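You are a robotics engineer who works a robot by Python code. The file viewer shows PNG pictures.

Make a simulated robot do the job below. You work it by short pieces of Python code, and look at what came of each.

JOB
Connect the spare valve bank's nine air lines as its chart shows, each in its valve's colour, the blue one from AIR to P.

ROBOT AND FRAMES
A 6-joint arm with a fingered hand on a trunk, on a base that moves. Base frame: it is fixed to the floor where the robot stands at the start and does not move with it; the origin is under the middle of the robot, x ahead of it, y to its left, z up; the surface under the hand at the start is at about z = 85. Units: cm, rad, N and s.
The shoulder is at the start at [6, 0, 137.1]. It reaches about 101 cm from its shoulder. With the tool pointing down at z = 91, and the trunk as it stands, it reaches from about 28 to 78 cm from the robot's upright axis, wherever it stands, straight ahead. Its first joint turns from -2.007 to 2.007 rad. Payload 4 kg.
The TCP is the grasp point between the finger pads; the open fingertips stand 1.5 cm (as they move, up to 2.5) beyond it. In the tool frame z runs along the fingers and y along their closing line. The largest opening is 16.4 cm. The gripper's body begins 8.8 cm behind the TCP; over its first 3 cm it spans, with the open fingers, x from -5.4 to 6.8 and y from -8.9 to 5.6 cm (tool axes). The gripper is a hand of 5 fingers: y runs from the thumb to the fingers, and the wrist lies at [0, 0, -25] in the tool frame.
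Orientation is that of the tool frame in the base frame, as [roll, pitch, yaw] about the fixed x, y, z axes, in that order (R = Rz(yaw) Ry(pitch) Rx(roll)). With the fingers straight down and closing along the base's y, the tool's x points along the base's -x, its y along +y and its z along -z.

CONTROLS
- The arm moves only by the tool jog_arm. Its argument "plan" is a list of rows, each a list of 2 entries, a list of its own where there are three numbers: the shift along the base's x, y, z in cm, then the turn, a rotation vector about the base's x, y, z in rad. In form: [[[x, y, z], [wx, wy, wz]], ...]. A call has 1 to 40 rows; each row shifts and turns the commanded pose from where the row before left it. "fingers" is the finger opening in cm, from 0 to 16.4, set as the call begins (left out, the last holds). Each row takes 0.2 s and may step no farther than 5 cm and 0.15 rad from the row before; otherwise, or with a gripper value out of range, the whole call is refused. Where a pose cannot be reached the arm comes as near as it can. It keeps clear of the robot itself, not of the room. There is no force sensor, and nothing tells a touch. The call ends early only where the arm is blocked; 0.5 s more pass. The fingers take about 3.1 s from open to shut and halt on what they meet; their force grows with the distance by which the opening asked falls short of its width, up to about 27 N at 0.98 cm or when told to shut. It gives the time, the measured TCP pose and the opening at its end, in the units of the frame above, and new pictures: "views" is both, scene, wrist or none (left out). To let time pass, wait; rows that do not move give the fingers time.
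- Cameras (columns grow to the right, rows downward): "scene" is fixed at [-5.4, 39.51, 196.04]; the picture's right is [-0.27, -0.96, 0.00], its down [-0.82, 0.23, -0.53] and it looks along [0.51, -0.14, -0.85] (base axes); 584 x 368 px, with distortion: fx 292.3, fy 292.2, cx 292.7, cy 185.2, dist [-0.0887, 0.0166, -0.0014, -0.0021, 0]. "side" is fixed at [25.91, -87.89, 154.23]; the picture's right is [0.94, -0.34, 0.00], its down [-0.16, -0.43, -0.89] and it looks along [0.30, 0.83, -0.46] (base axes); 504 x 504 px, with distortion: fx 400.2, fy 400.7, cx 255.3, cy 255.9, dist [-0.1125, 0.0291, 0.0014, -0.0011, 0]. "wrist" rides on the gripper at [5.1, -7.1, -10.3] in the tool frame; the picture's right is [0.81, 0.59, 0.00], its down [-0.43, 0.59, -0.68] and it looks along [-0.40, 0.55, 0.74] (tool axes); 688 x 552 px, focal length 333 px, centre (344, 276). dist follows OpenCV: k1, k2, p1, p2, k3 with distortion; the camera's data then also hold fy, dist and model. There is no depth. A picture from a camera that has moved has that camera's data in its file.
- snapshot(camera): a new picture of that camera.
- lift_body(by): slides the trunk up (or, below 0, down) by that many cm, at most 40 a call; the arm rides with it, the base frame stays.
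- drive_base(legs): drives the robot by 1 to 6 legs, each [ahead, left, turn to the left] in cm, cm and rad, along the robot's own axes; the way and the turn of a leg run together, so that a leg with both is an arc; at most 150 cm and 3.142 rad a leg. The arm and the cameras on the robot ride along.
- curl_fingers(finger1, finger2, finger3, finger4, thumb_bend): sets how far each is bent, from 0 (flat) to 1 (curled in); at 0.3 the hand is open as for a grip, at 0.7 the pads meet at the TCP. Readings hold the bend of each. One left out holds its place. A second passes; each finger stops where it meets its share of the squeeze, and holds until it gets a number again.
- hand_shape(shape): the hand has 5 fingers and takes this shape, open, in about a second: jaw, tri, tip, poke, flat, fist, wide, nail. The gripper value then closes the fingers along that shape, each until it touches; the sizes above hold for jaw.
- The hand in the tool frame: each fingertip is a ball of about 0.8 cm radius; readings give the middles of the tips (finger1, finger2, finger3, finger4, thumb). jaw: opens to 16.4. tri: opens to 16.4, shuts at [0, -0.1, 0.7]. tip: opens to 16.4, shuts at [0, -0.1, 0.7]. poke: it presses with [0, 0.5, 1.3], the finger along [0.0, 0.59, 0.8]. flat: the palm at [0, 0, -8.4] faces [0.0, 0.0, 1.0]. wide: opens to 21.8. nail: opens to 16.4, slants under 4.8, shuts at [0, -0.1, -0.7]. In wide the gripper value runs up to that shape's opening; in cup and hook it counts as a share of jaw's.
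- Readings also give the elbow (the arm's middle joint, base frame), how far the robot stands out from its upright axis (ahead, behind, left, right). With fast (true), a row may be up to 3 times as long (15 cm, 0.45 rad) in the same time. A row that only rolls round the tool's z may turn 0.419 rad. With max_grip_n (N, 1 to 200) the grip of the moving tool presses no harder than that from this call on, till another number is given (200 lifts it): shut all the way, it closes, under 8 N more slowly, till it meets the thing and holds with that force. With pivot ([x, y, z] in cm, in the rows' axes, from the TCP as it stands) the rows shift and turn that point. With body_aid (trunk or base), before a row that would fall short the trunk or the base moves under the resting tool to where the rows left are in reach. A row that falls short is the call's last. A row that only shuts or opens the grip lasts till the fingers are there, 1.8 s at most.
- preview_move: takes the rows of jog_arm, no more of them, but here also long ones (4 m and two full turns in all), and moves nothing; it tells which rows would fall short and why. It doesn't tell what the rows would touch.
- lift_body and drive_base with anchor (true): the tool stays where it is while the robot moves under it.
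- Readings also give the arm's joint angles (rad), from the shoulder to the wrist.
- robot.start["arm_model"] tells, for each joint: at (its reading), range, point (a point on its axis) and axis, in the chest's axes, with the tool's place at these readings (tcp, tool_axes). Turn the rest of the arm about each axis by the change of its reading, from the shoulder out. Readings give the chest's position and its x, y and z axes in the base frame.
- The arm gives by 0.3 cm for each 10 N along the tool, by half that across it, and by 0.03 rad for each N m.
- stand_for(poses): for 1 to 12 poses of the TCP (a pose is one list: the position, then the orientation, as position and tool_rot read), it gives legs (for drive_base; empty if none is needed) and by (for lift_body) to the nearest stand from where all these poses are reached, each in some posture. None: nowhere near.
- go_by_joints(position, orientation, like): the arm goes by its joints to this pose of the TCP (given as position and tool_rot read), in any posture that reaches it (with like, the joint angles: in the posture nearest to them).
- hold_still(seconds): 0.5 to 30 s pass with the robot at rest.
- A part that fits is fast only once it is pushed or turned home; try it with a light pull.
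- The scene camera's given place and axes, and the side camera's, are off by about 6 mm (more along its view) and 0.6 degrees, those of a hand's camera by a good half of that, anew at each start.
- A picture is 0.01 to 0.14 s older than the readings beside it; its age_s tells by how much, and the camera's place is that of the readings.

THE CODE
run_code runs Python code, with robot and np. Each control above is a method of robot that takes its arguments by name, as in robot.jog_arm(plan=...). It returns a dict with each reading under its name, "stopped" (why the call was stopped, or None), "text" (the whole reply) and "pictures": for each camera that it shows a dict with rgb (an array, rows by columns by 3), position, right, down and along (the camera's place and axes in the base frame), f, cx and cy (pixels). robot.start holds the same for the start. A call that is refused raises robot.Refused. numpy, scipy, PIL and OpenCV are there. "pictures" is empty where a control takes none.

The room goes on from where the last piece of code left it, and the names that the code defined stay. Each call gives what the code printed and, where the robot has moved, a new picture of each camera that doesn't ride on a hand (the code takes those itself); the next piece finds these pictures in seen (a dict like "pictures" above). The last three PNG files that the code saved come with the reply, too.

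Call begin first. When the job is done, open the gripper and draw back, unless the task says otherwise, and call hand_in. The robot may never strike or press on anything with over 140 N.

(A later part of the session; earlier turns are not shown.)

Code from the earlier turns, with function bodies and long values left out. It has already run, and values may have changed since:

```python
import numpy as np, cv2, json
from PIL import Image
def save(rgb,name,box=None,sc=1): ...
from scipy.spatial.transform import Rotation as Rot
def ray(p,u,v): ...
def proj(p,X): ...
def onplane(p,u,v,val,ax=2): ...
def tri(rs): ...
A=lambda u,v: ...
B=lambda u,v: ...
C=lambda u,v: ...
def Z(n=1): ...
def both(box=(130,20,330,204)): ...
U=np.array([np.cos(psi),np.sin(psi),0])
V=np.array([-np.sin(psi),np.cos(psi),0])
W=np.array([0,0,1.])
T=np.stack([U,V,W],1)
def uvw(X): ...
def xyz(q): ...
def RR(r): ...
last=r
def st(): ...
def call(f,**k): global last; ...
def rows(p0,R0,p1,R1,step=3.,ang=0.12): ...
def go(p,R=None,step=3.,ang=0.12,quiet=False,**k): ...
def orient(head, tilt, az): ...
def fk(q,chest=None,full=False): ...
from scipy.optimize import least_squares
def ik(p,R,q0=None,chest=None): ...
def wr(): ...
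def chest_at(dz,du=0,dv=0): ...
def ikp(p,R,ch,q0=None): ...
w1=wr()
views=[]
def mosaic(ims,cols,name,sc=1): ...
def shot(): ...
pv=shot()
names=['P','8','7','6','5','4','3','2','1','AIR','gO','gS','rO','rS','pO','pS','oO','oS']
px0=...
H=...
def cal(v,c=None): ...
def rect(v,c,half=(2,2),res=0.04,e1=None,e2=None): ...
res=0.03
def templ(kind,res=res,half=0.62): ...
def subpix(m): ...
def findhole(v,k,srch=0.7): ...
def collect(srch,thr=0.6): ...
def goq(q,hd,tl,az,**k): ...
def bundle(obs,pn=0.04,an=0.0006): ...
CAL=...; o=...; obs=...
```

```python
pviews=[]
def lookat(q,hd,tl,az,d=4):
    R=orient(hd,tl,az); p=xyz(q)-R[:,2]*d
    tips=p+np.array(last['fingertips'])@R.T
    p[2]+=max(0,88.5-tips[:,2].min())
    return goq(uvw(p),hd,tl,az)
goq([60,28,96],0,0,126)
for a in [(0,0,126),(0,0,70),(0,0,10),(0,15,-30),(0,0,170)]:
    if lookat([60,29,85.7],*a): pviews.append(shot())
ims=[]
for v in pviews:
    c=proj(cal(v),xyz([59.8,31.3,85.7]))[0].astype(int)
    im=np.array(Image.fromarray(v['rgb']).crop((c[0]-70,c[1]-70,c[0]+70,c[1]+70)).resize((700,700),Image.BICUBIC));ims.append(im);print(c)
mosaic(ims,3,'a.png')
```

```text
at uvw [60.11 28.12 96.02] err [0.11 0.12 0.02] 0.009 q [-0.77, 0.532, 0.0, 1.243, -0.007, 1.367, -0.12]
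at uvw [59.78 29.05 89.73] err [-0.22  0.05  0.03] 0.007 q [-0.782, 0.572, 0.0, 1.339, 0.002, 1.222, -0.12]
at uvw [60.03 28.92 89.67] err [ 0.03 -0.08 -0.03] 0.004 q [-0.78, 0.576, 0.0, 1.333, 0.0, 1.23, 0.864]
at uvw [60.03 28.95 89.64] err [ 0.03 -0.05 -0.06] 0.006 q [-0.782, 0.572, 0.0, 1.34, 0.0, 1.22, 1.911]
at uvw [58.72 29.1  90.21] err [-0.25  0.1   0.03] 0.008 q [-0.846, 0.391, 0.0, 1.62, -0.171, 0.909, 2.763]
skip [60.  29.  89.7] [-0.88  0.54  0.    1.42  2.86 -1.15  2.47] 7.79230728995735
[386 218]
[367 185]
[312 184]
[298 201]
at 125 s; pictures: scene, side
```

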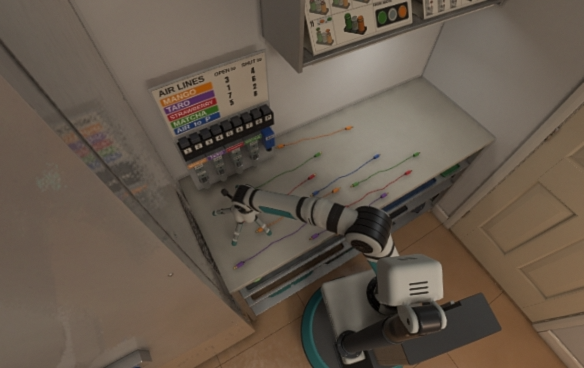

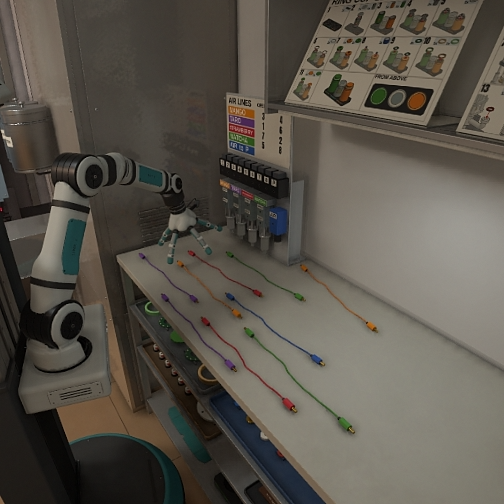

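View /workdir/runs/start0/a.png

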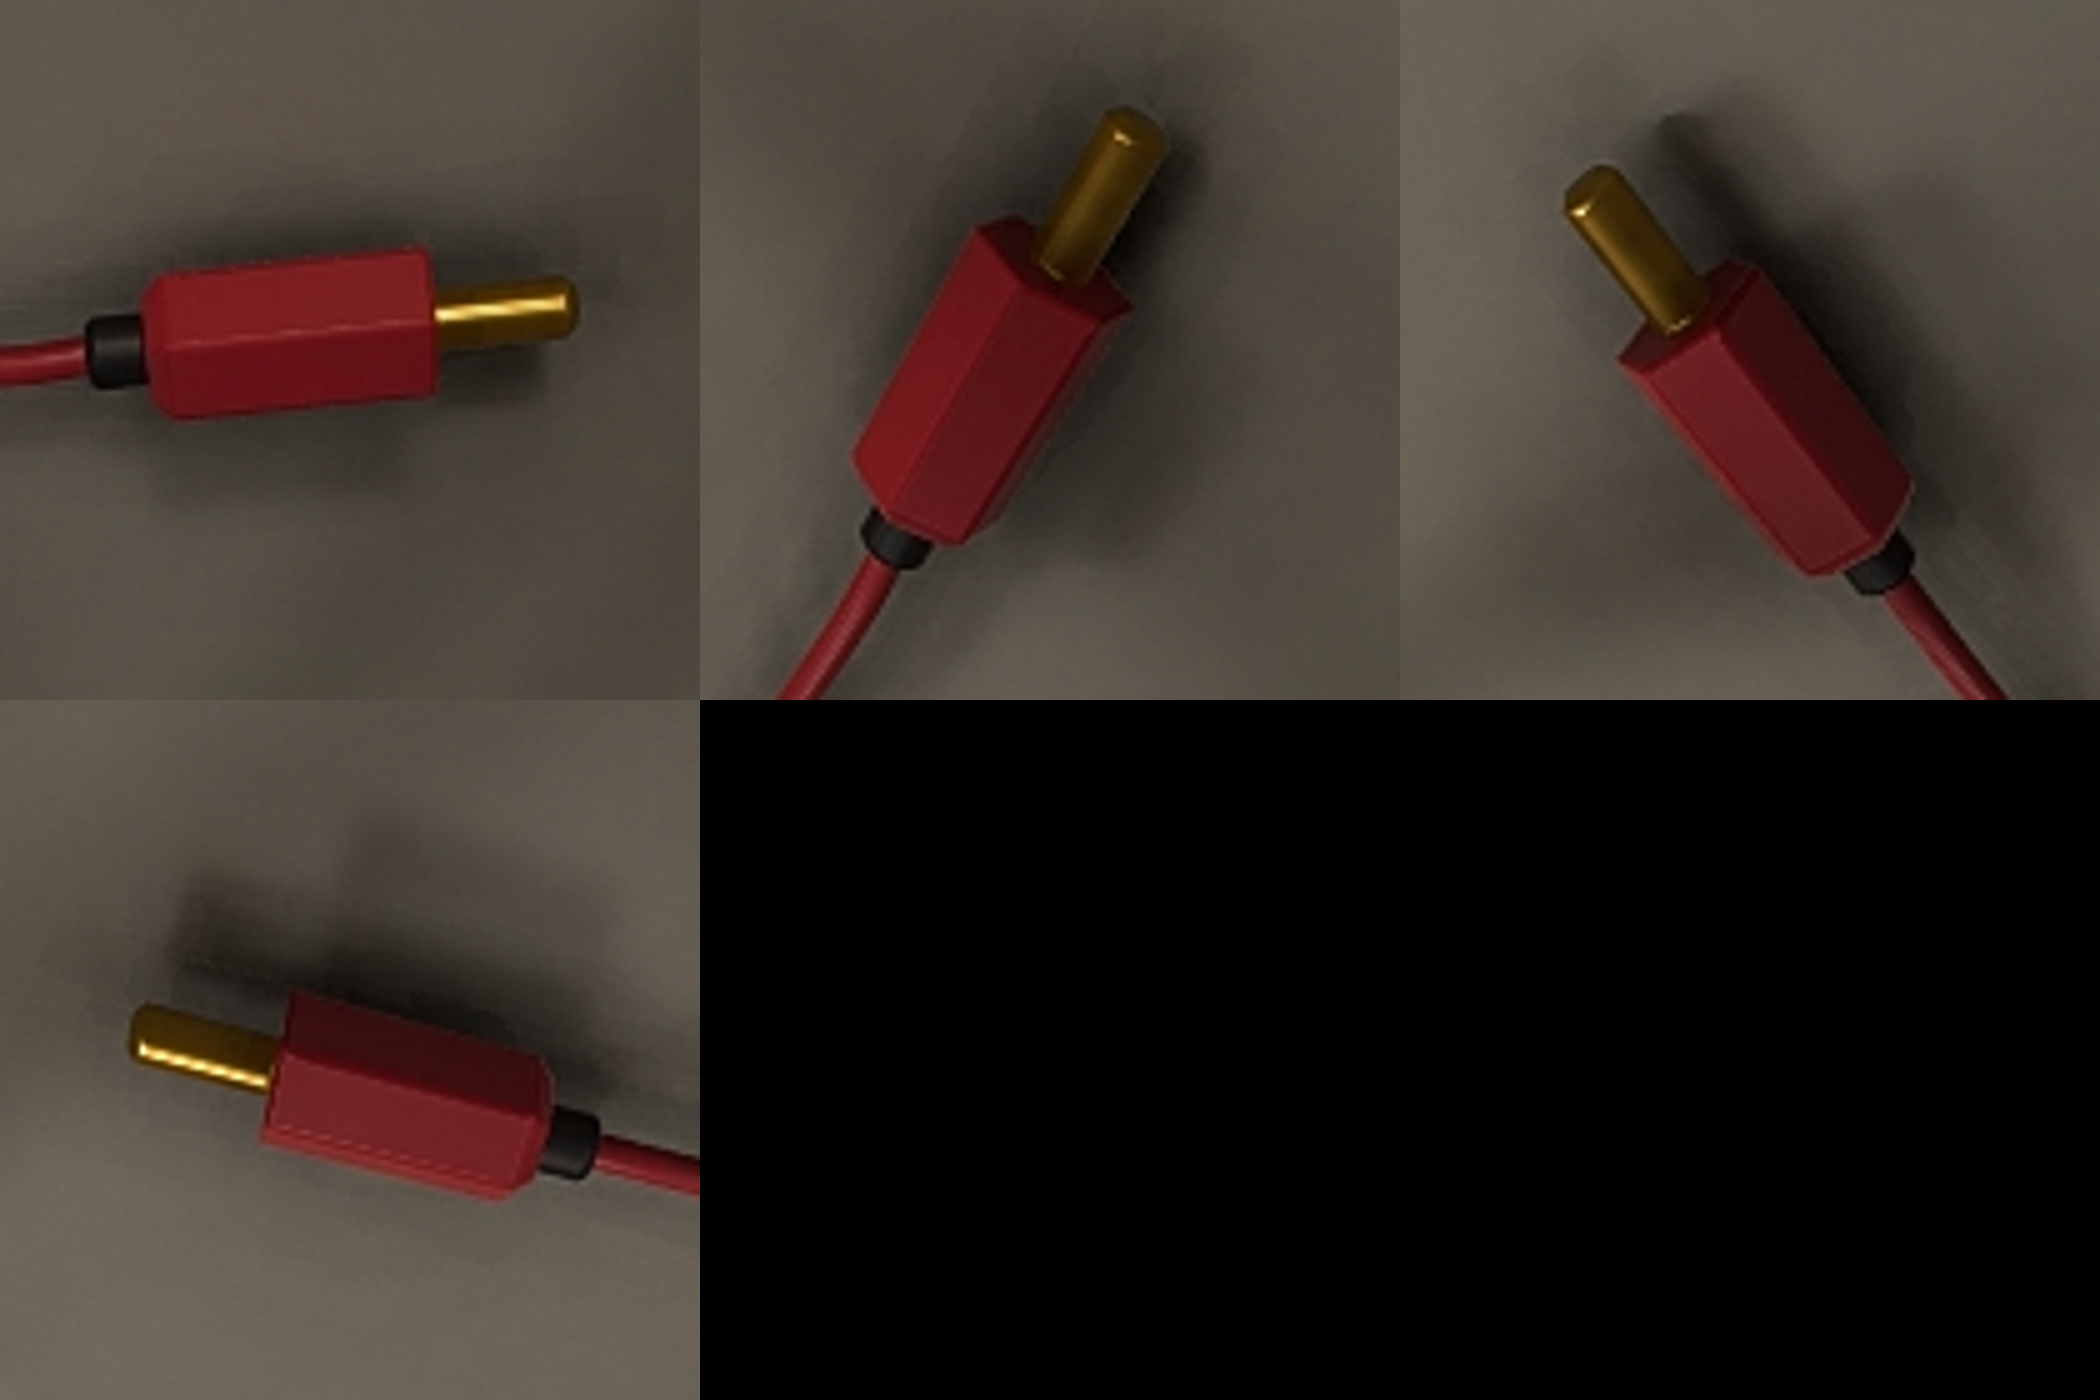

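```python
cs=[proj(cal(v),xyz([59.8,31.3,85.7]))[0].astype(int) for v in pviews]
def PR(i,x,y): return ray(cal(pviews[i]),cs[i][0]-70+((x%700)+.5)/5-.5,cs[i][1]-70+((y%700)+.5)/5-.5)
for nm,l in {'tip':[(0,579,305),(1,1135,122),(2,1590,186),(3,131,1032)],
  'topfront_far':[(0,436,320),(1,1025,288),(2,1640,378),(3,265,1122)],
  'topfront_near':[(1,1092,322),(2,1718,335),(3,281,1047)],
  'ridgefront_near':[(0,428,247),(1,975,228),(2,1620,358),(3,262,1140)],
  'toprear':[(0,168,345),(1,885,512)],'boot':[(0,86,352),(1,888,558),(2,1888,580),(3,598,1147)]}.items():
    X,e=tri([PR(*a) for a in l]);print(nm,uvw(X),np.array(e))
```

```text
tip [59.22 33.32 85.7 ] [0.08 0.1  0.12 0.03]
topfront_far [59.01 31.89 86.37] [0.03 0.02 0.04 0.03]
topfront_near [59.74 31.91 86.24] [0.05 0.08 0.08]
ridgefront_near [58.62 31.84 85.66] [0.06 0.07 0.07 0.01]
toprear [59.16 29.47 86.51] [0. 0.]
boot [59.76 28.65 85.69] [0.04 0.06 0.02 0.04]
at 125 s; pictures: none, as the robot has not moved
```

```python
from scipy.ndimage import map_coordinates,gaussian_filter1d
from scipy.spatial import ConvexHull
SH=np.array([0.8,2.42,0.28,1.4,0.2,0.62,0.1]) # R,L,rp,lp,rear chamfer length, rear R, tip chamfer
def parts(sh):
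    R,L,rp,lp,cl,R2,tc=sh
    a=np.arange(6)*np.pi/3;b=np.arange(24)*np.pi/12
    ring=lambda x,r,a:np.stack([np.full(len(a),x),r*np.cos(a),r*np.sin(a)],1)
    body=np.vstack([ring(0,R,a),ring(-L,R,a),ring(-L-cl,R2,a)])
    pin=np.vstack([ring(0,rp,b),ring(lp-tc,rp,b),ring(lp-tc*.3,rp-tc*.3,b),ring(lp,rp-tc,b)])
    boot=np.vstack([ring(-L-cl,.36,b),ring(-L-cl-.6,.36,b)])
    return body,pin,boot
REF={'r':(125,25,35),'g':(45,95,28),'b':(25,55,120),'p':(85,40,120),'o':(165,85,20),'pin':(110,80,15)}
def likeness(c,col):
    c=np.asarray(c,float);n=(c+4)/(c+4).sum(-1,keepdims=True);r=np.array(REF[col],float)+4;r/=r.sum()
    g=np.array([.365,.34,.295]);d=r-g;D=np.linalg.norm(d);d/=D
    t=(n-g)@d;perp=np.linalg.norm(n-g-t[...,None]*d,axis=-1)
    return np.clip((t-1.6*np.maximum(perp-0.015,0))/D/0.8,0,1)
def inpoly(poly,pts,m=0):
    p=poly.astype(np.float32).reshape(-1,1,2)
    return np.array([cv2.pointPolygonTest(p,(float(a),float(b)),True)>-m for a,b in pts],bool)
def samples(v,P,R,sh,sp=2.0):
    ps=parts(sh);uvs=[proj(v,P+q@R.T) for q in ps];hs=[ConvexHull(u).vertices for u in uvs];out=[]
    camx=((v['position']-P)@R)[0]
    for pi in (0,1):
        h=hs[pi];u=uvs[pi];cen=u[h].mean(0);rec=[]
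        for a,b in zip(h,np.roll(h,-1)):
            d=u[b]-u[a];ln=np.linalg.norm(d)
            if ln<1e-6: continue
            n=np.array([d[1],-d[0]])/ln
            if n@(u[a]-cen)<0:n=-n
            k=max(1,int(round(ln/sp)))
            for t in (np.arange(k)+.5)/k: rec.append((pi,a,b,t,n,u[a]+t*d,min(1,ln/sp)))
        q=np.array([x[5] for x in rec]);bad=inpoly(uvs[2][hs[2]],q,2)
        if pi==0: bad|=inpoly(uvs[1][hs[1]],q,2)
        else: bad|=inpoly(uvs[0][hs[0]],q,2.0)
        out+=[x for x,b in zip(rec,bad) if not b]
    return out
def occluded(v,X,caps,m=0.1):
    o=v['position'];bad=np.zeros(len(X),bool)
    d=X-o;L=np.linalg.norm(d,axis=1);d=d/L[:,None]
    for c,r in caps:
        t=d@(c-o);dist=np.linalg.norm(o+d*t[:,None]-c,axis=1)
        bad|=(dist<r+m)&(t<L+0.2)
    return bad
def measure(v,P,R,sh,col,rng,caps=()):
    S=samples(v,P,R,sh);ps=parts(sh)
    if len(caps):
        X=np.array([ps[x[0]][x[1]]*(1-x[3])+ps[x[0]][x[2]]*x[3] for x in S])@R.T+P
        S=[x for x,b in zip(S,occluded(v,X,caps)) if not b]
    img=v['rgb'].astype(np.float32);ts=np.arange(-rng-3,rng+3.01,.25);out=[]
    for pi,a,b,t,n,q,w in S:
        pts=q+ts[:,None]*n
        if pts.min()<0 or pts[:,0].max()>img.shape[1]-1 or pts[:,1].max()>img.shape[0]-1: continue
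        c=cv2.remap(img,pts[None,:,0].astype(np.float32),pts[None,:,1].astype(np.float32),cv2.INTER_LINEAR)[0]
        l=likeness(c,col if pi==0 else 'pin')
        g=-gaussian_filter1d(l,4,order=1)*4*2.5
        g[abs(ts)>rng]=-1
        i=np.argmax(g*(1-0.25*abs(ts)/rng))
        if g[i]<0.28: continue
        e=ts[i]
        if rng<=2.5:
            ci=c[(ts>e-2.6)&(ts<e-1.4)].mean(0);co=c[(ts>e+1.4)&(ts<e+2.6)].mean(0);d=ci-co
            m=abs(ts-e)<1.51
            e=ts[m][0]-.125+.25*np.clip((c[m]-co)@d/(d@d),0,1).sum()
        out.append((pi,a,b,t,n,q+e*n,np.sqrt(w)))
    return out
def resid(v,M,P,R,sh):
    if not M: return np.zeros(0)
    ps=parts(sh)
    X=np.array([ps[x[0]][x[1]]*(1-x[3])+ps[x[0]][x[2]]*x[3] for x in M])
    uv=proj(v,P+X@R.T)
    return ((uv-np.array([x[5] for x in M]))*np.array([x[4] for x in M])).sum(1)*np.array([x[6] for x in M])
def flatR(hd):
    h=np.cos(np.radians(hd))*U+np.sin(np.radians(hd))*V
    return np.stack([h,np.cross(W,h),W],1)
def overlay(v,P,R,M=None,half=70,sc=5,sh=None,caps=(),extra=()):
    sh=SH if sh is None else sh
    c=proj(v,P-R[:,0]*0.6)[0].astype(int)
    im=np.array(Image.fromarray(v['rgb']).crop((c[0]-half,c[1]-half,c[0]+half,c[1]+half)).resize((2*half*sc,)*2,Image.BICUBIC))
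    im=(255*(im/255.)**0.75).astype(np.uint8)
    f=lambda u:np.round((u-c+half+.5)*sc-.5).astype(np.int32)
    for q in parts(sh)[:2]:
        u=proj(v,P+q@R.T);cv2.polylines(im,[f(u[ConvexHull(u).vertices])],True,(255,255,255),1)
    q=parts(sh)[0];u=proj(v,P+q@R.T)
    for i in range(6):
        if (v['position']-P)@(R@q[i])/0.8>1.5: cv2.line(im,tuple(map(int,f(u[i]))),tuple(map(int,f(u[i+6]))),(200,200,200),1)
    for x in (M or []): cv2.circle(im,tuple(map(int,f(x[5]))),2,(0,255,255),-1)
    for X in extra: cv2.drawMarker(im,tuple(map(int,f(proj(v,X)[0]))),(255,0,255),cv2.MARKER_CROSS,14,1)
    return im
P0=xyz([59.37,31.88,85.69]);R0=flatR(97);sh=SH.copy();dv=np.zeros((4,3))
vs=[cal(v) for v in pviews]
for rng in (6,4,2.5,2,1.5,1.5):
    Ms=[measure(v,P0+d,R0,sh,'r',rng) for v,d in zip(vs,dv)]
    def f(x):
        Rn=Rot.from_rotvec(x[3:6]).as_matrix()@R0;d=x[13:].reshape(4,3)
        return np.concatenate([resid(v,M,P0+x[:3]+d[i],Rn,sh+x[6:13])/0.2 for i,(v,M) in enumerate(zip(vs,Ms))]+[d.ravel()/0.03,(sh+x[6:13]-SH)/0.05])
    o=least_squares(f,np.r_[np.zeros(13),dv.ravel()],loss='soft_l1');x=o.x
    P0=P0+x[:3];R0=Rot.from_rotvec(x[3:6]).as_matrix()@R0;sh=sh+x[6:13];dv=x[13:].reshape(4,3)
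    print(rng,[len(M) for M in Ms],np.median(abs(o.fun))*0.2,uvw(P0),uvw(R0.T).round(3).tolist(),np.round(sh,3).tolist())
print(dv)
mosaic([overlay(v,P0+d,R0,M,55,6,sh) for v,d,M in zip(vs,dv,Ms)],2,'a.png')
```

```text
6 [108, 111, 110, 109] 0.15776429608589768 [59.34 31.91 85.6 ] [[-0.113, 0.994, 0.008], [-0.994, -0.113, 0.011], [0.012, -0.007, 1.0]] [0.799, 2.472, 0.288, 1.397, 0.195, 0.612, 0.118]
4 [109, 112, 109, 108] 0.05740733505639761 [59.34 31.92 85.63] [[-0.114, 0.993, 0.009], [-0.993, -0.114, 0.031], [0.032, -0.005, 0.999]] [0.794, 2.476, 0.289, 1.395, 0.195, 0.61, 0.115]
2.5 [109, 110, 109, 108] 0.083792270935145 [59.37 31.94 85.67] [[-0.108, 0.994, 0.001], [-0.994, -0.108, 0.024], [0.024, 0.001, 1.0]] [0.786, 2.481, 0.282, 1.402, 0.19, 0.599, 0.125]
2 [109, 111, 109, 110] 0.09766836120470115 [59.37 31.95 85.69] [[-0.107, 0.994, 0.001], [-0.994, -0.107, 0.023], [0.024, 0.001, 1.0]] [0.784, 2.483, 0.279, 1.401, 0.19, 0.594, 0.124]
1.5 [109, 111, 109, 110] 0.0976714817954041 [59.38 31.95 85.69] [[-0.107, 0.994, 0.002], [-0.994, -0.107, 0.023], [0.023, 0.001, 1.0]] [0.783, 2.484, 0.278, 1.4, 0.19, 0.591, 0.123]
1.5 [109, 111, 110, 110] 0.09824803637541954 [59.38 31.95 85.69] [[-0.107, 0.994, 0.001], [-0.994, -0.107, 0.023], [0.023, 0.001, 1.0]] [0.783, 2.484, 0.278, 1.4, 0.19, 0.589, 0.124]
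[[ 0.    0.01  0.06]
 [-0.07 -0.01  0.02]
 [ 0.07 -0.01 -0.05]
 [-0.    0.02 -0.03]]
at 125 s; pictures: a.png
```

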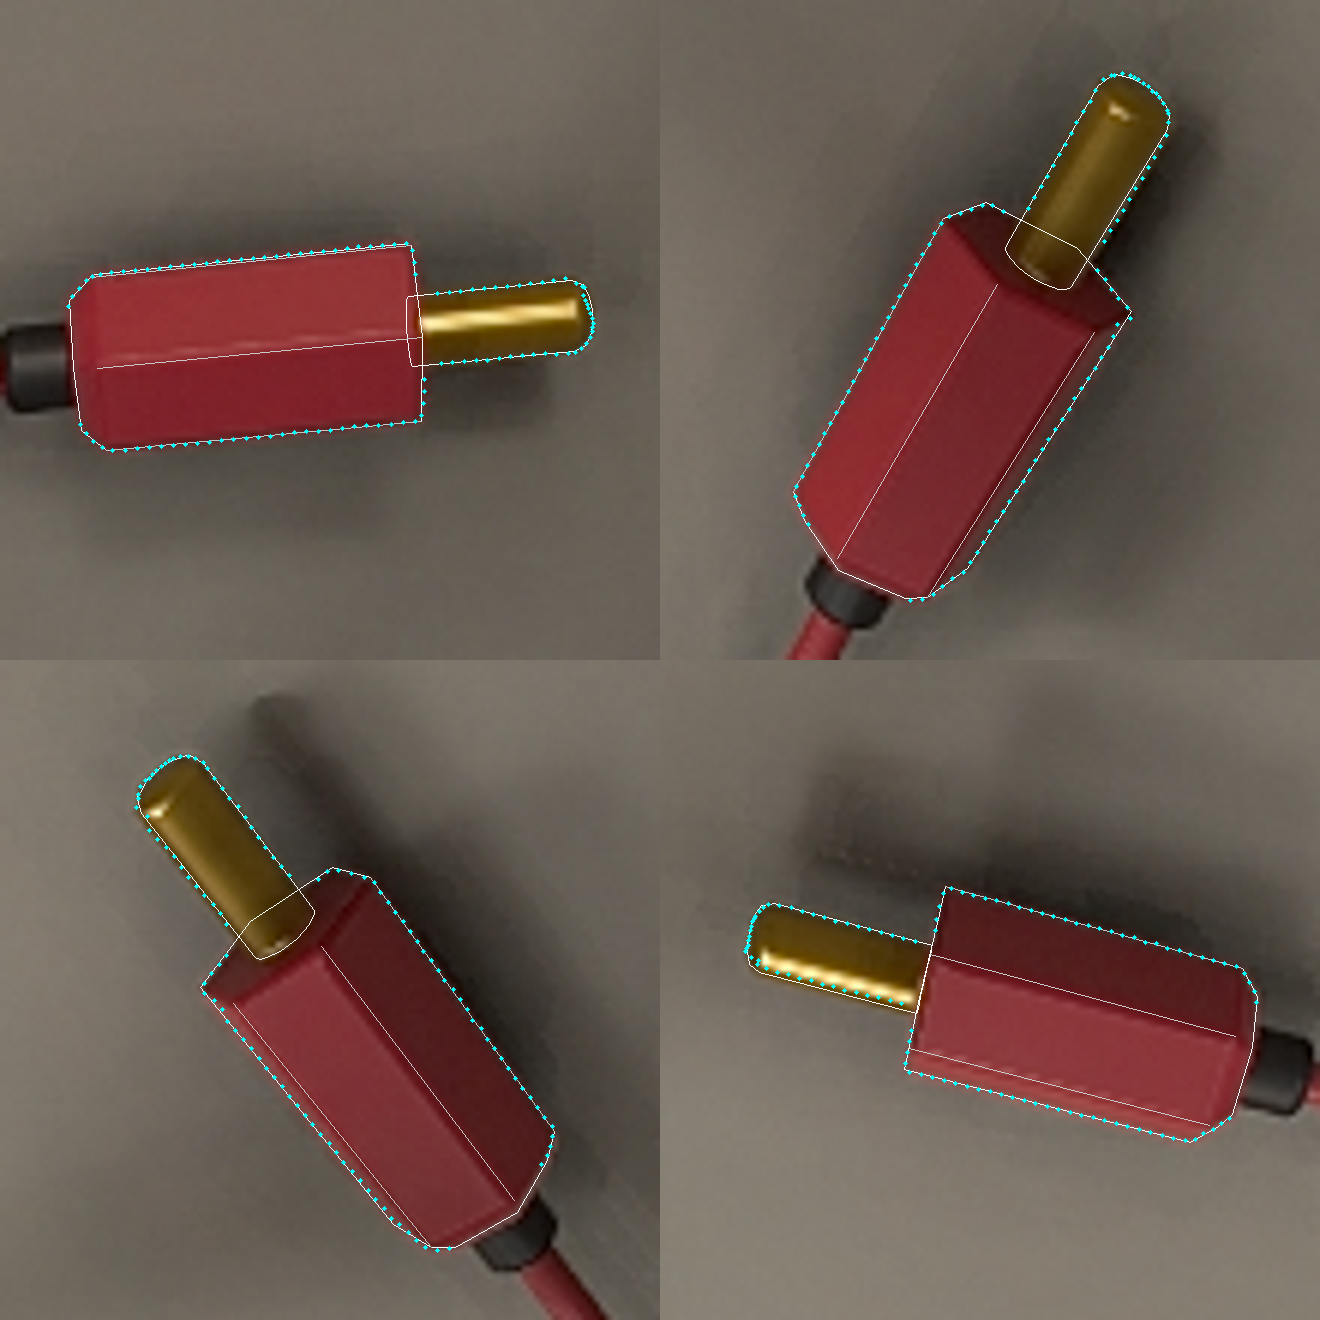

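```python
SH=np.array([0.783,2.484,0.289,1.395,0.19,0.59,0.115])
TH=50;AZ=-54
def ins_R(roll,th=None):
    return Rot.from_rotvec(U*np.radians(-roll)).as_matrix()@orient(0,th or TH,AZ)   # roll>0: hand leans to the left
def ikall(p,R,ch):
    out=[]
    for q4 in (0,1.5,-1.5):
      for q6 in (-2.5,-1,1,2.5):
        q,e=ik(p,R,np.array([-np.arctan2(p[1],p[0]-6),.4,0,1.6,q4,.8,q6]),ch)
        if e<0.05 and q[5]>0 and not any(abs(q-a).max()<0.05 for a in out): out.append(q)
    return out
print(uvw(ins_R(20)[:,2]))
for dz in (-35,-45):
  print(dz)
  for k in ['AIR','P','gS','rS','5','pS','oS','1']:
    print(' ',k,[(ro,[np.round(q[4:],2).tolist() for q in ikall(xyz(H[k]-[2.5,0,0]),ins_R(ro),chest_at(dz))]) for ro in (0,15,30)])
for dz in (-5,-20,-35):
  print(dz)
  for nm,p,hd in [('blue',[58.3,-38.5],-86),('g2',[49.5,-56.6],-92),('or1',[79.7,-37.8],-100),('p1',[46,3.7],-86),('g1',[73,-14.5],-86),('f1',[60,-12],-100),('f2',[58,5],-100),('f3',[58,18],-90),('f3',[58,18],-110)]:
    print('  ',nm,[np.round(q,2).tolist() for q in ikall(xyz(p+[86]),orient(hd,TH,AZ),chest_at(dz))])
```

```text
[ 0.77 -0.22 -0.6 ]
-35
  AIR [(0, []), (15, [[-1.07, 0.39, -2.78]]), (30, [[-1.31, 0.59, -2.72]])]
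  P [(0, [[-0.27, 0.46, 2.85]]), (15, []), (30, [])]
  gS [(0, [[-0.93, 0.28, -2.67]]), (15, [[-1.15, 0.49, -2.62]]), (30, [[-1.3, 0.69, -2.65]])]
  rS [(0, [[-0.97, 0.39, -2.55]]), (15, [[-1.1, 0.6, -2.6]]), (30, [[-1.21, 0.8, -2.68]])]
  5 [(0, [[-0.59, 0.62, -2.98]]), (15, [[-0.81, 0.79, -2.97]]), (30, [])]
  pS [(0, [[-0.95, 0.51, -2.51]]), (15, [[-1.04, 0.72, -2.62]]), (30, [[-1.13, 0.92, -2.73]])]
  oS [(0, [[-0.9, 0.63, -2.52]]), (15, [[-0.97, 0.85, -2.67]]), (30, [[-1.06, 1.05, -2.82]])]
  1 [(0, [[-0.67, 0.86, -2.83]]), (15, [[-0.79, 1.07, -2.96]]), (30, [])]
-45
  AIR [(0, [[-0.29, 0.43, 2.88]]), (15, []), (30, [])]
  P [(0, [[-0.18, 0.69, 2.75]]), (15, [[-0.51, 0.76, 2.85]]), (30, [[-0.8, 0.84, 2.91]])]
  gS [(0, []), (15, [[-0.85, 0.61, -2.97]]), (30, [[-1.07, 0.77, -2.95]])]
  rS [(0, [[-0.65, 0.54, -2.91]]), (15, [[-0.87, 0.72, -2.89]]), (30, [[-1.04, 0.89, -2.94]])]
  5 [(0, []), (15, []), (30, [])]
  pS [(0, [[-0.71, 0.65, -2.8]]), (15, [[-0.86, 0.84, -2.86]]), (30, [[-1.01, 1.02, -2.95]])]
  oS [(0, [[-0.72, 0.78, -2.76]]), (15, [[-0.84, 0.98, -2.88]]), (30, [])]
  1 [(0, []), (15, []), (30, [])]
-5
   blue [[0.07, 1.3, 0.0, 1.45, -1.62, 0.78, -1.15]]
   g2 [[0.41, 1.34, 0.0, 1.33, -1.76, 0.67, -1.25]]
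   or1 []
   p1 [[-0.83, 1.21, 0.0, 1.74, -0.96, 0.97, -0.83]]
   g1 [[-0.36, 1.56, 0.0, 0.81, -1.03, 1.1, -1.52]]
   f1 [[-0.41, 1.36, 0.0, 1.28, -0.95, 1.11, -1.16]]
   f2 [[-0.7, 1.42, 0.0, 1.14, -0.72, 1.27, -1.12]]
   f3 [[-0.91, 1.52, 0.0, 0.9, -0.68, 1.39, -1.2]]
   f3 []
-20
   blue [[0.07, 0.93, 0.0, 1.69, -1.49, 0.78, -1.34]]
   g2 [[0.41, 0.98, 0.0, 1.58, -1.62, 0.66, -1.44]]
   or1 []
   p1 [[-0.83, 0.81, 0.0, 1.98, -0.88, 1.07, -0.98]]
   g1 [[-0.36, 1.18, 0.0, 1.15, -1.01, 1.13, -1.56]]
   f1 [[-0.41, 1.0, 0.0, 1.53, -0.91, 1.17, -1.26]]
   f2 [[-0.7, 1.06, 0.0, 1.41, -0.7, 1.34, -1.19]]
   f3 []
   f3 []
-35
   blue [[0.07, 0.61, 0.0, 1.77, -1.26, 0.83, -1.66]]
   g2 [[0.41, 0.68, 0.0, 1.66, -1.34, 0.68, -1.79]]
   or1 []
   p1 [[-0.83, 0.45, 0.0, 2.06, -0.79, 1.26, -1.21]]
   g1 [[-0.36, 0.9, 0.0, 1.24, -0.95, 1.23, -1.72]]
   f1 [[-0.41, 0.7, 0.0, 1.61, -0.85, 1.31, -1.44]]
   f2 []
   f3 []
   f3 []
at 125 s; pictures: none, as the robot has not moved
```

```python
def chest(): return (np.array(last['chest position']),np.array(last['chest axes']).T)
def boxd(q,lo_,hi_):
    return np.linalg.norm(np.maximum(0,np.maximum(np.array(lo_)-q,q-np.array(hi_))),axis=-1)
OBS={'table':([35,-80,60],[100,48,85]),'panel':([78.7,3.5,85],[100,41.5,119]),'chart':([84,3.5,85],[100,41.5,142]),'wall':([-20,47.4,0],[100,100,220]),'shelf':([68,-90,138],[100,0,200]),'back':([92,-90,0],[120,60,220])}
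def spheres(q,tips=None):
    P,R=fk(q);J=fk(q,full=True);tips=np.array(last['fingertips']) if tips is None else tips
    S=[(P+R@t,0.8,'tip') for t in tips]+[(P+R@np.array(c),r,n) for c,r,n in [([0,0,-11],5.2,'palm'),([5.6,-7.8,-11.2],2.4,'cam'),([0,0,-19],5,'wrist'),([0,0,-25],6.5,'wrist')]]
    S+=[(J[4]+(J[3]-J[4])*t,6,'fore') for t in (.3,.6,1)]+[(J[2],9,'elbow')]
    return S
def check(poses,verbose=True):
    q=np.array(last['joint angles']);Q=[];worst={};emax=0
    for p,R in poses:
        q,e=ik(p,R,q);Q.append(q);emax=max(emax,e)
        for c,r,n in spheres(q):
            for k,(a,b) in OBS.items():
                d=boxd(uvw(c),a,b)-r
                if d<worst.get((k,n),99): worst[(k,n)]=d
    Q=np.array(Q);jump=abs(np.diff(np.vstack([last['joint angles'],Q]),axis=0)).max()
    near={k:round(float(d),1) for k,d in worst.items() if d<2.5}
    ok=emax<0.15 and jump<0.6 and Q[:,5].min()>0.1
    if verbose or not ok: print('  check ok' if ok else '  CHECK BAD','e %.2f jump %.2f'%(emax,jump),'j4..6',Q[:,4:].min(0),Q[:,4:].max(0),near)
    return ok,near
def lin(p0,R0,p1,R1,step=3.,ang=0.12):
    rv=Rot.from_matrix(R1@R0.T).as_rotvec();d=np.array(p1)-p0
    n=max(1,int(np.ceil(max(np.linalg.norm(d)/step,np.linalg.norm(rv)/ang))))
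    return [(p0+d*i/n,Rot.from_rotvec(rv*i/n).as_matrix()@R0) for i in range(1,n+1)]
def via(wps,step=3.,ang=0.12):
    p0,R0=st();out=[]
    for p,R in wps:
        R=R0 if R is None else R
        out+=lin(p0,R0,np.array(p),R,step,ang);p0,R0=np.array(p),R
    return out
def run(poses,chk=True,quiet=False,**k):
    if chk:
        ok,near=check(poses,not quiet)
        if not ok or any(d<(0 if kk[1]!='tip' else -0.4) for kk,d in near.items()): raise RuntimeError('path refused by my check '+str(near))
    p0,R0=st();pl=[]
    for p,R in poses:
        pl.append([(p-p0).tolist(),Rot.from_matrix(R@R0.T).as_rotvec().tolist()]);p0,R0=p,R
    for i in range(0,len(pl),40):
        r=call('jog_arm',plan=pl[i:i+40],**k)
        if r.get('stopped'): break
    p1,R1=st();ea=np.linalg.norm(Rot.from_matrix(R1@R0.T).as_rotvec())
    if not quiet or np.linalg.norm(p1-p0)>0.4 or ea>0.03: print('  at',uvw(p1),'err',uvw(p1-p0),'%.3f'%ea,'q',last['joint angles'][4:])
    return r
def mv(*wps,step=3.,ang=0.12,**k): return run(via(wps,step,ang),**k)
def jog(d,n=1,rv=None):
    return call('jog_arm',plan=[[(xyz(d)/n).tolist(),[0,0,0] if rv is None else (np.array(rv)/n).tolist()]]*n)
bend=lambda r:0.3+(9.05-r)/20.4
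call('lift_body',by=20);print(uvw(last['position']),last['chest position'])
call('hand_shape',shape='jaw');call('hold_still',seconds=1)
call('curl_fingers',finger3=1.0);call('hold_still',seconds=2);call('curl_fingers',finger3=1.0)
call('curl_fingers',finger2=bend(2.6),finger4=bend(2.6),finger1=bend(4),thumb_bend=bend(4));call('hold_still',seconds=1)
print(last['bend'],last['fingertips'])
mv((xyz([56,5,108]),orient(0,20,0)),(xyz([56,-20,104]),orient(-50,35,-20)),(xyz([58.3,-37,94]),orient(-86,TH,AZ)))
v=shot();save(v['rgb'],'a.png',None,2)
```

```text
[ 58.83  29.02 110.19] [0.15, 0.31, 117.08]
[0.54, 0.61, 1.0, 0.61, 0.54] [[3.9, -1.27, 0.67], [1.59, 2.21, 0.67], [1.36, -1.7, -4.62], [-2.48, -0.87, 0.69], [0.04, -4.1, 0.6]]
  CHECK BAD e 15.37 jump 1.88 j4..6 [-0.75 -0.81  1.52] [1.78 0.87 3.  ] {}
Traceback (most recent call last):
  File "code17", line 55, in <module>
    mv((xyz([56,5,108]),orient(0,20,0)),(xyz([56,-20,104]),orient(-50,35,-20)),(xyz([58.3,-37,94]),orient(-86,TH,AZ)))
    ~~^^^^^^^^^^^^^^^^^^^^^^^^^^^^^^^^^^^^^^^^^^^^^^^^^^^^^^^^^^^^^^^^^^^^^^^^^^^^^^^^^^^^^^^^^^^^^^^^^^^^^^^^^^^^^^^^
  File "code17", line 46, in mv
    def mv(*wps,step=3.,ang=0.12,**k): return run(via(wps,step,ang),**k)
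                                              ~~~^^^^^^^^^^^^^^^^^^^^^^^
  File "code17", line 36, in run
    if not ok or any(d<(0 if kk[1]!='tip' else -0.4) for kk,d in near.items()): raise RuntimeError('path refused by my check '+str(near))
                                                                                ^^^^^^^^^^^^^^^^^^^^^^^^^^^^^^^^^^^^^^^^^^^^^^^^^^^^^^^^^
RuntimeError: path refused by my check {}
at 136 s; pictures: scene, side
```

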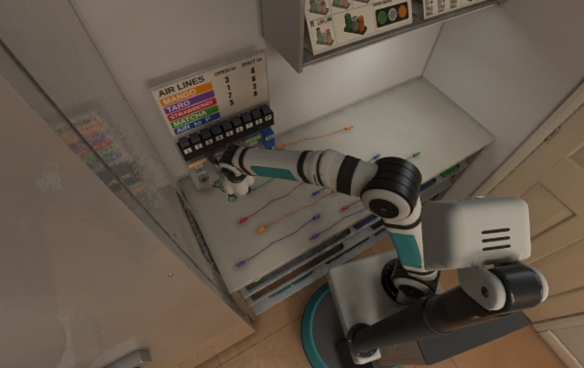

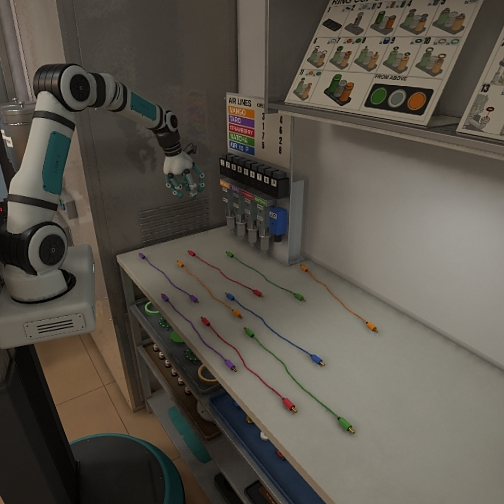

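```python
mv((xyz([56,10,108]),orient(0,10,60)),(xyz([56,0,108]),orient(0,10,160)),(xyz([56,-10,108]),orient(-30,15,250)),(xyz([56,-25,104]),orient(-80,35,306)),(xyz([58.3,-37,94]),orient(-86,TH,AZ)))
v=shot();save(v['rgb'],'a.png',None,2)
```

```text
check ok e 0.00 jump 0.15 j4..6 [-1.37  0.74 -2.29] [-0.    0.9   2.62] {}
  at [ 58.33 -37.    94.15] err [0.03 0.   0.15] 0.009 q [-1.36, 0.815, -1.491]
at 148 s; pictures: scene, side, a.png
```

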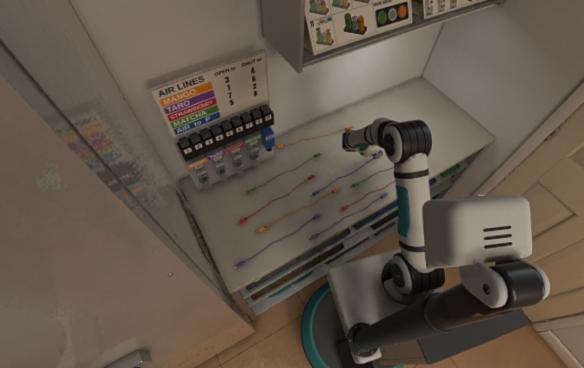

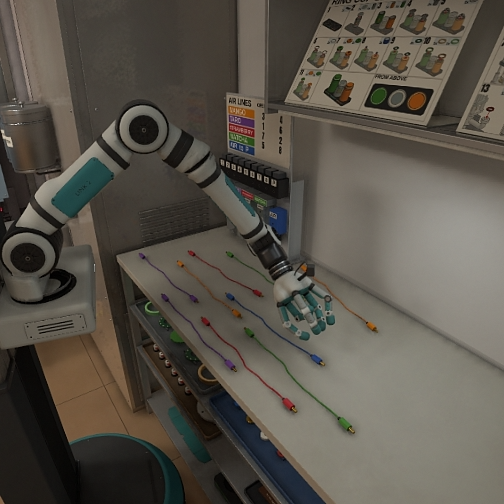

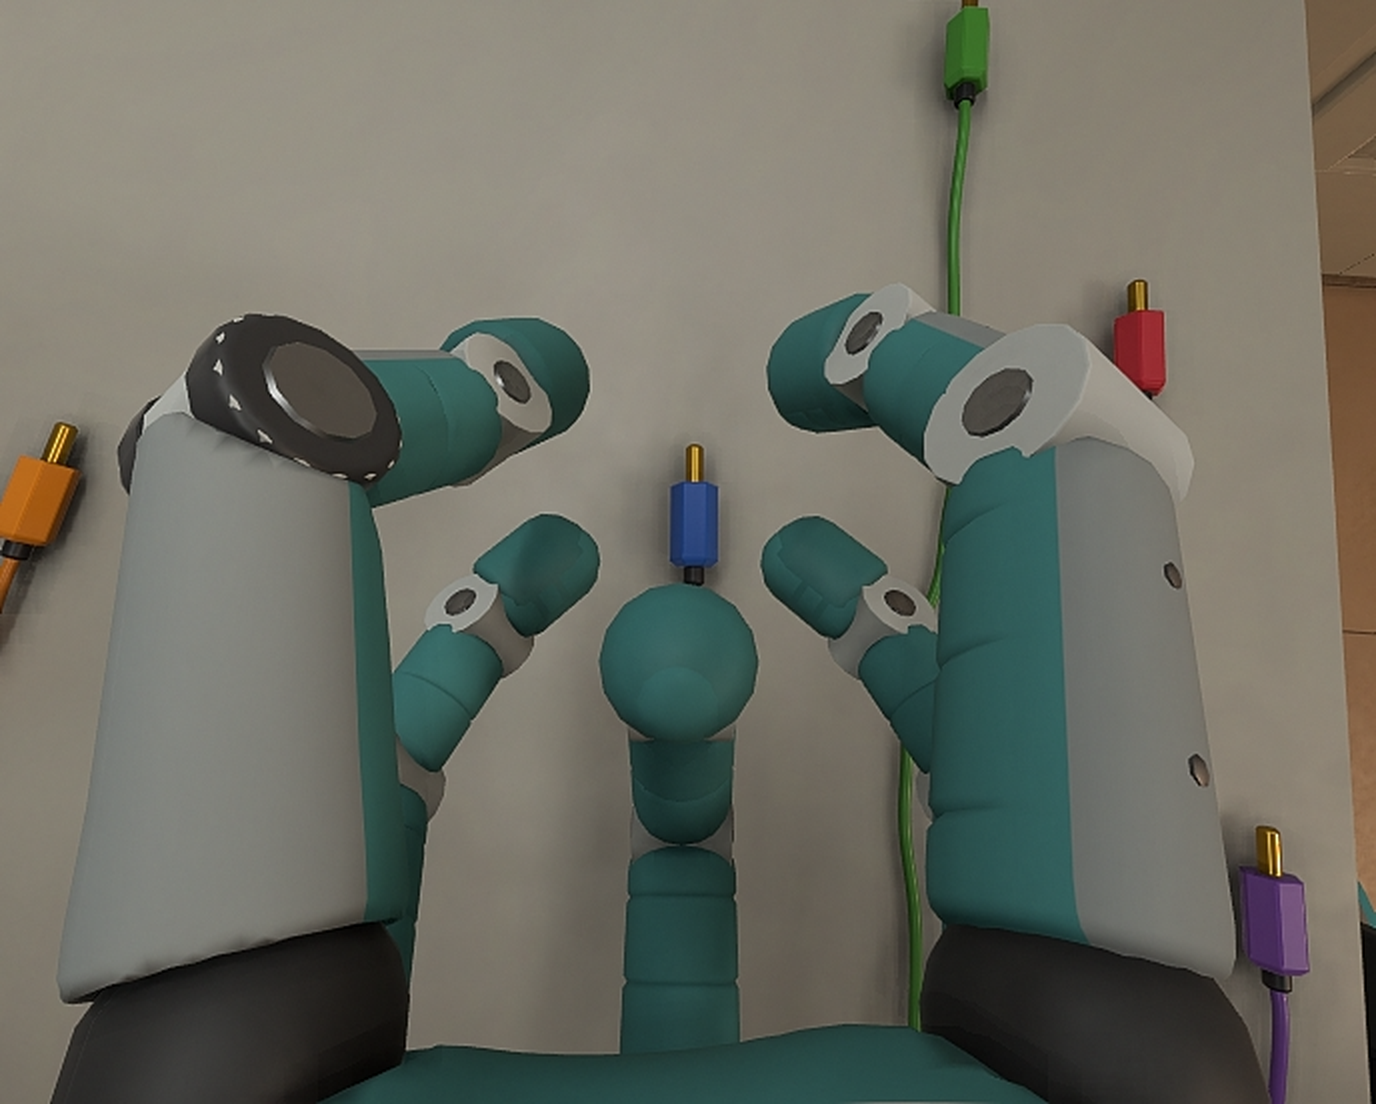

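```python
def fcaps(v):
    caps=[]
    for i,t in enumerate(v['tips']):
        caps.append((v['P']+v['R']@t,0.85))
        if t[2]>0:
            d=np.r_[t[:2]/np.linalg.norm(t[:2]),0];rr=np.linalg.norm(t[:2]);a=np.radians(48-4*(rr-1.6))
            for l in (0.8,1.6,2.4): caps.append((v['P']+v['R']@(t+l*(np.sin(a)*d-[0,0,np.cos(a)])),0.9))
    return caps
def heading(R):
    d=uvw(R[:,0]);return np.degrees(np.arctan2(d[1],d[0]))
def blobs(v,col,c,half=6):
    rs=0.05
    im=rect(v,xyz([c[0],c[1],85.9]),(half,half),rs,U,V)
    m=(likeness(im,col)>0.55).astype(np.uint8)
    m=cv2.morphologyEx(m,cv2.MORPH_OPEN,cv2.getStructuringElement(cv2.MORPH_ELLIPSE,(19,19)))
    n,lab,stt,cen=cv2.connectedComponentsWithStats(m);out=[]
    pm=likeness(im,'pin')>0.55
    for i in range(1,n):
        ys,xs=np.nonzero(lab==i);w,e=np.linalg.eigh(np.cov(xs,ys));d=e[:,1]
        sc_=[]
        for sg in (1,-1):
            pts=np.array([cen[i]+sg*d*t/rs+np.array([-d[1],d[0]])*l/rs for t in (1.9,2.1,2.3,2.5) for l in (-.3,-.15,0,.15,.3)]).astype(int).clip(0,m.shape[0]-1)
            sc_.append(pm[pts[:,1],pts[:,0]].sum())
        out.append((np.array(c[:2])+cen[i]*rs-half,np.degrees(np.arctan2(d[1],d[0])),sc_))
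    return sorted(out,key=lambda a:np.linalg.norm(a[0]-np.array(c[:2])))
def fit_table(v,col,c,hd,half=6,init=True):
    v=cal(v)
    if init:
        b=blobs(v,col,c,half)[0];c=b[0];h=b[1]
        if np.cos(np.radians(h-hd))<0: h=(h+360)%360-180
        hd=h
    x=np.r_[np.array(c[:2])+1.33*np.array([np.cos(np.radians(hd)),np.sin(np.radians(hd))]),hd,85.69];caps=fcaps(v)
    for rng in (6,4,3,2.5,2):
        M=measure(v,xyz([x[0],x[1],x[3]]),flatR(x[2]),SH,col,rng,caps)
        o=least_squares(lambda x:np.r_[resid(v,M,xyz([x[0],x[1],x[3]]),flatR(x[2]),SH)/0.25,(x[3]-85.69)/0.02],x,loss='soft_l1');x=o.x
    P,R=xyz([x[0],x[1],x[3]]),flatR(x[2])
    print('  plug',x,'n',len(M),'med %.2f'%(np.median(abs(o.fun))*.25))
    return P,R,overlay(v,P,R,M)
import inspect
_src=None
def measure(v,P,R,sh,col,rng,caps=()):
    S=samples(v,P,R,sh);ps=parts(sh)
    if len(caps) and S:
        X=np.array([ps[x[0]][x[1]]*(1-x[3])+ps[x[0]][x[2]]*x[3] for x in S])@R.T+P
        S=[x for x,b in zip(S,occluded(v,X,caps)) if not b]
    img=v['rgb'].astype(np.float32);ts=np.arange(-rng-3,rng+3.01,.25);out=[]
    for pi,a,b,t,n,q,w in S:
        pts=q+ts[:,None]*n
        if pts.min()<0 or pts[:,0].max()>img.shape[1]-1 or pts[:,1].max()>img.shape[0]-1: continue
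        c=cv2.remap(img,pts[None,:,0].astype(np.float32),pts[None,:,1].astype(np.float32),cv2.INTER_LINEAR)[0]
        l=likeness(c,col if pi==0 else 'pin')
        g=-gaussian_filter1d(l,4,order=1)*4*2.5
        g[abs(ts)>rng]=-1
        i=np.argmax(g*(1-0.25*abs(ts)/rng))
        if g[i]<0.28: continue
        e=ts[i]
        if rng<=2.5 and pi==0:
            ci=c[(ts>e-2.6)&(ts<e-1.4)].mean(0);co=c[(ts>e+1.4)&(ts<e+2.6)].mean(0);d=ci-co
            m=abs(ts-e)<1.51
            e=ts[m][0]-.125+.25*np.clip((c[m]-co)@d/(d@d),0,1).sum()
        elif g[i-1]>0 and g[i+1]>0 and g[i-1]-2*g[i]+g[i+1]<-1e-6:
            e+=0.25*np.clip(0.5*(g[i-1]-g[i+1])/(g[i-1]-2*g[i]+g[i+1]),-1,1)
        out.append((pi,a,b,t,n,q+e*n,np.sqrt(w)))
    return out
FR=np.array([np.cos(np.radians(AZ)),np.sin(np.radians(AZ)),0]);SD=np.cross([0,0,1],FR)
def pinchpt(r=1.66): return -FR*0.309*r+np.array([0,0,0.7])
def grasp_pose(P,R,h=0.82,xg=-1.95,th=None,r=2.2):
    Rt=orient(heading(R),th or TH,AZ)
    c=P+R[:,0]*xg;pp=Rt@pinchpt();p=c-pp
    p[2]=85.0+h-(Rt@pinchpt(r))[2]
    return p,Rt
Pp,Rp,im=fit_table(v,'b',[58.3,-38.5],-86)
call('curl_fingers',finger2=bend(2.3),finger4=bend(2.3))
p,Rt=grasp_pose(Pp,Rp)
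mv((p+[0,0,1.5],Rt),step=2)
v=shot();Pp,Rp,im2=fit_table(v,'b',uvw(Pp-1.33*Rp[:,0]),heading(Rp))
print(uvw(v['P']+v['tips']@v['R'].T))
mosaic([im,im2],2,'a.png');save(v['rgb'],'b.png',None,1.5)
```

```text
plug [ 57.94 -40.38 -86.47  85.68] n 80 med 0.05
  check ok e 0.00 jump 0.04 j4..6 [-1.46  0.79 -1.46] [-1.38  0.81 -1.36] {('table', 'tip'): 1.6}
  at [ 57.94 -38.07  88.22] err [ 0.13  0.16 -0.07] 0.003 q [-1.464, 0.796, -1.354]
  plug [ 57.97 -40.32 -86.69  85.66] n 102 med 0.17
[[ 55.7  -40.83  90.37]
 [ 55.71 -38.36  87.33]
 [ 57.7  -35.89  92.87]
 [ 60.04 -37.86  87.34]
 [ 60.47 -40.48  90.42]]
at 150 s; pictures: scene, side, a.png, b.png
```

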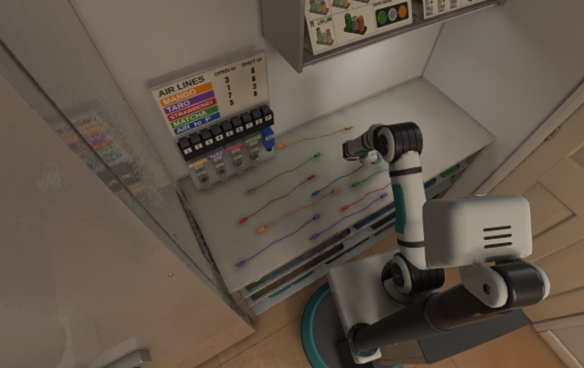

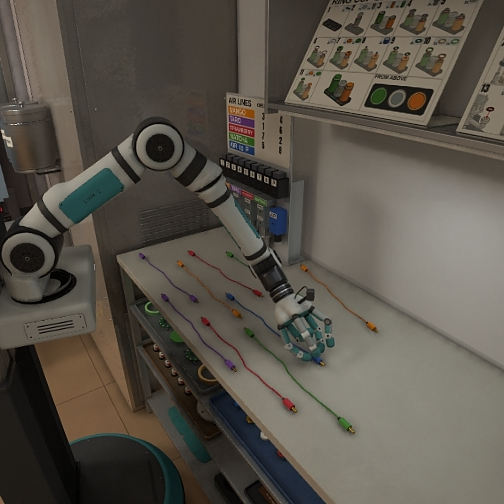

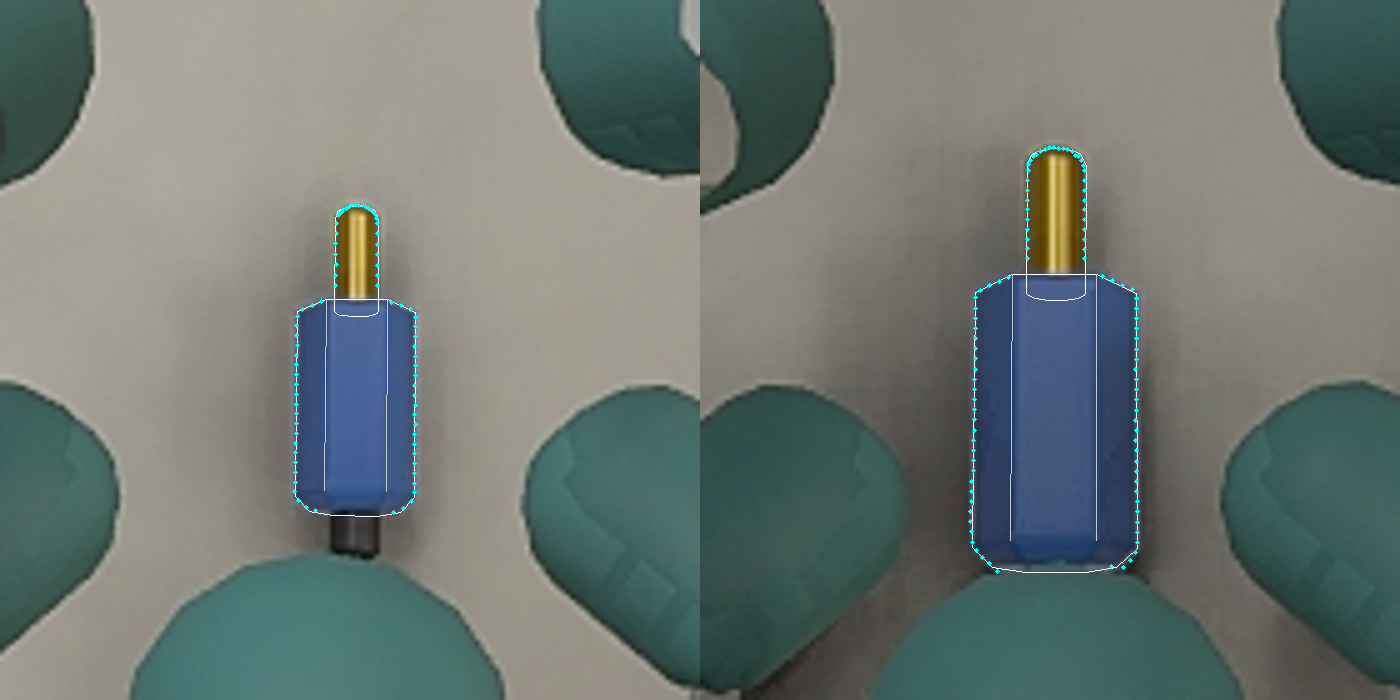

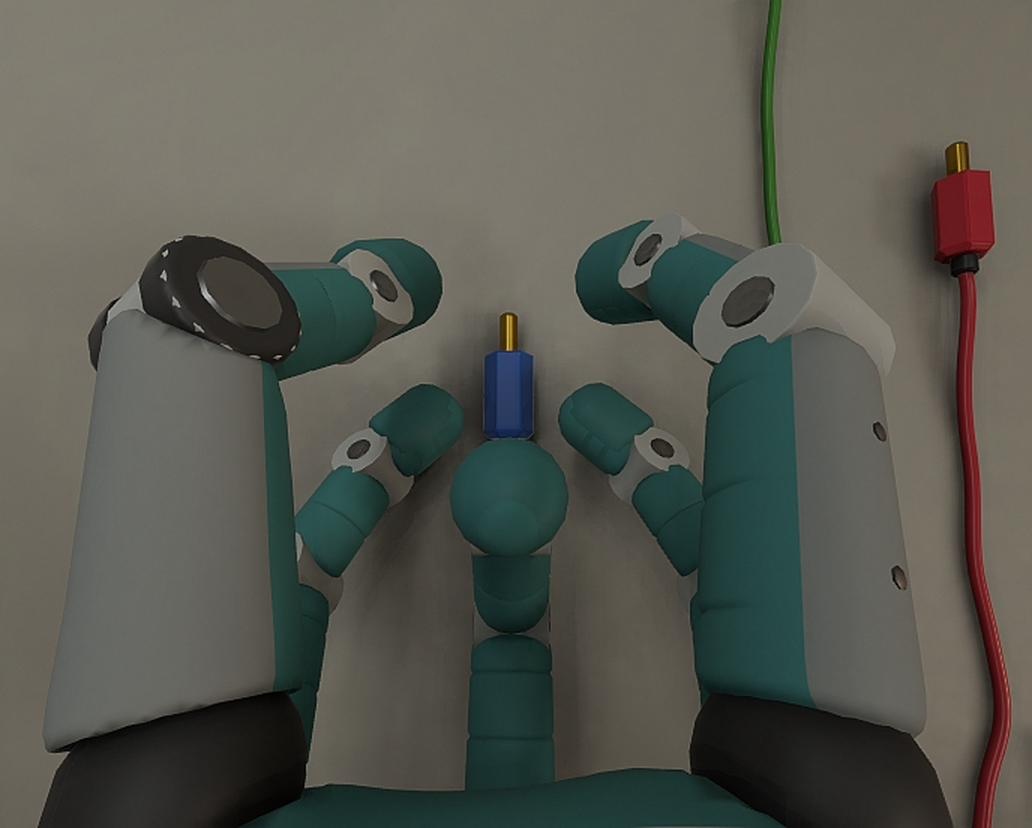

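```python
def tipsw(): 
    p,R=st();return uvw(p+np.array(last['fingertips'])@R.T)
p,Rt=grasp_pose(Pp,Rp)
d=uvw(p-st()[0]);print(d)
jog([d[0],d[1],d[2]+0.5],2)
for i in range(4):
    print(uvw(last['position']),tipsw()[[1,3]].ravel(),last['fingertips'][1],last['fingertips'][3])
    if i<3: jog([0,0,-0.2])
v=shot();Pp,Rp,im=fit_table(v,'b',uvw(Pp-1.33*Rp[:,0]),heading(Rp),init=False)
save(im,'a.png')
```

```text
[-0.09 -0.13 -1.45]
[ 57.57 -38.25  87.29] [ 55.35 -38.57  86.38  59.68 -38.08  86.39] [1.46, 1.79, 0.72] [-2.13, -0.67, 0.54]
[ 57.62 -38.23  86.99] [ 55.4  -38.55  86.08  59.72 -38.06  86.09] [1.46, 1.79, 0.72] [-2.13, -0.67, 0.54]
[ 57.69 -38.26  86.82] [ 55.47 -38.58  85.91  59.8  -38.09  85.92] [1.46, 1.79, 0.72] [-2.13, -0.67, 0.54]
[ 57.61 -38.17  86.66] [ 55.47 -38.44  85.85  59.69 -38.14  85.73] [1.43, 1.7, 0.62] [-2.06, -0.7, 0.67]
  plug [ 57.93 -40.24 -86.49  85.69] n 114 med 0.19
at 153 s; pictures: scene, side, a.png
```

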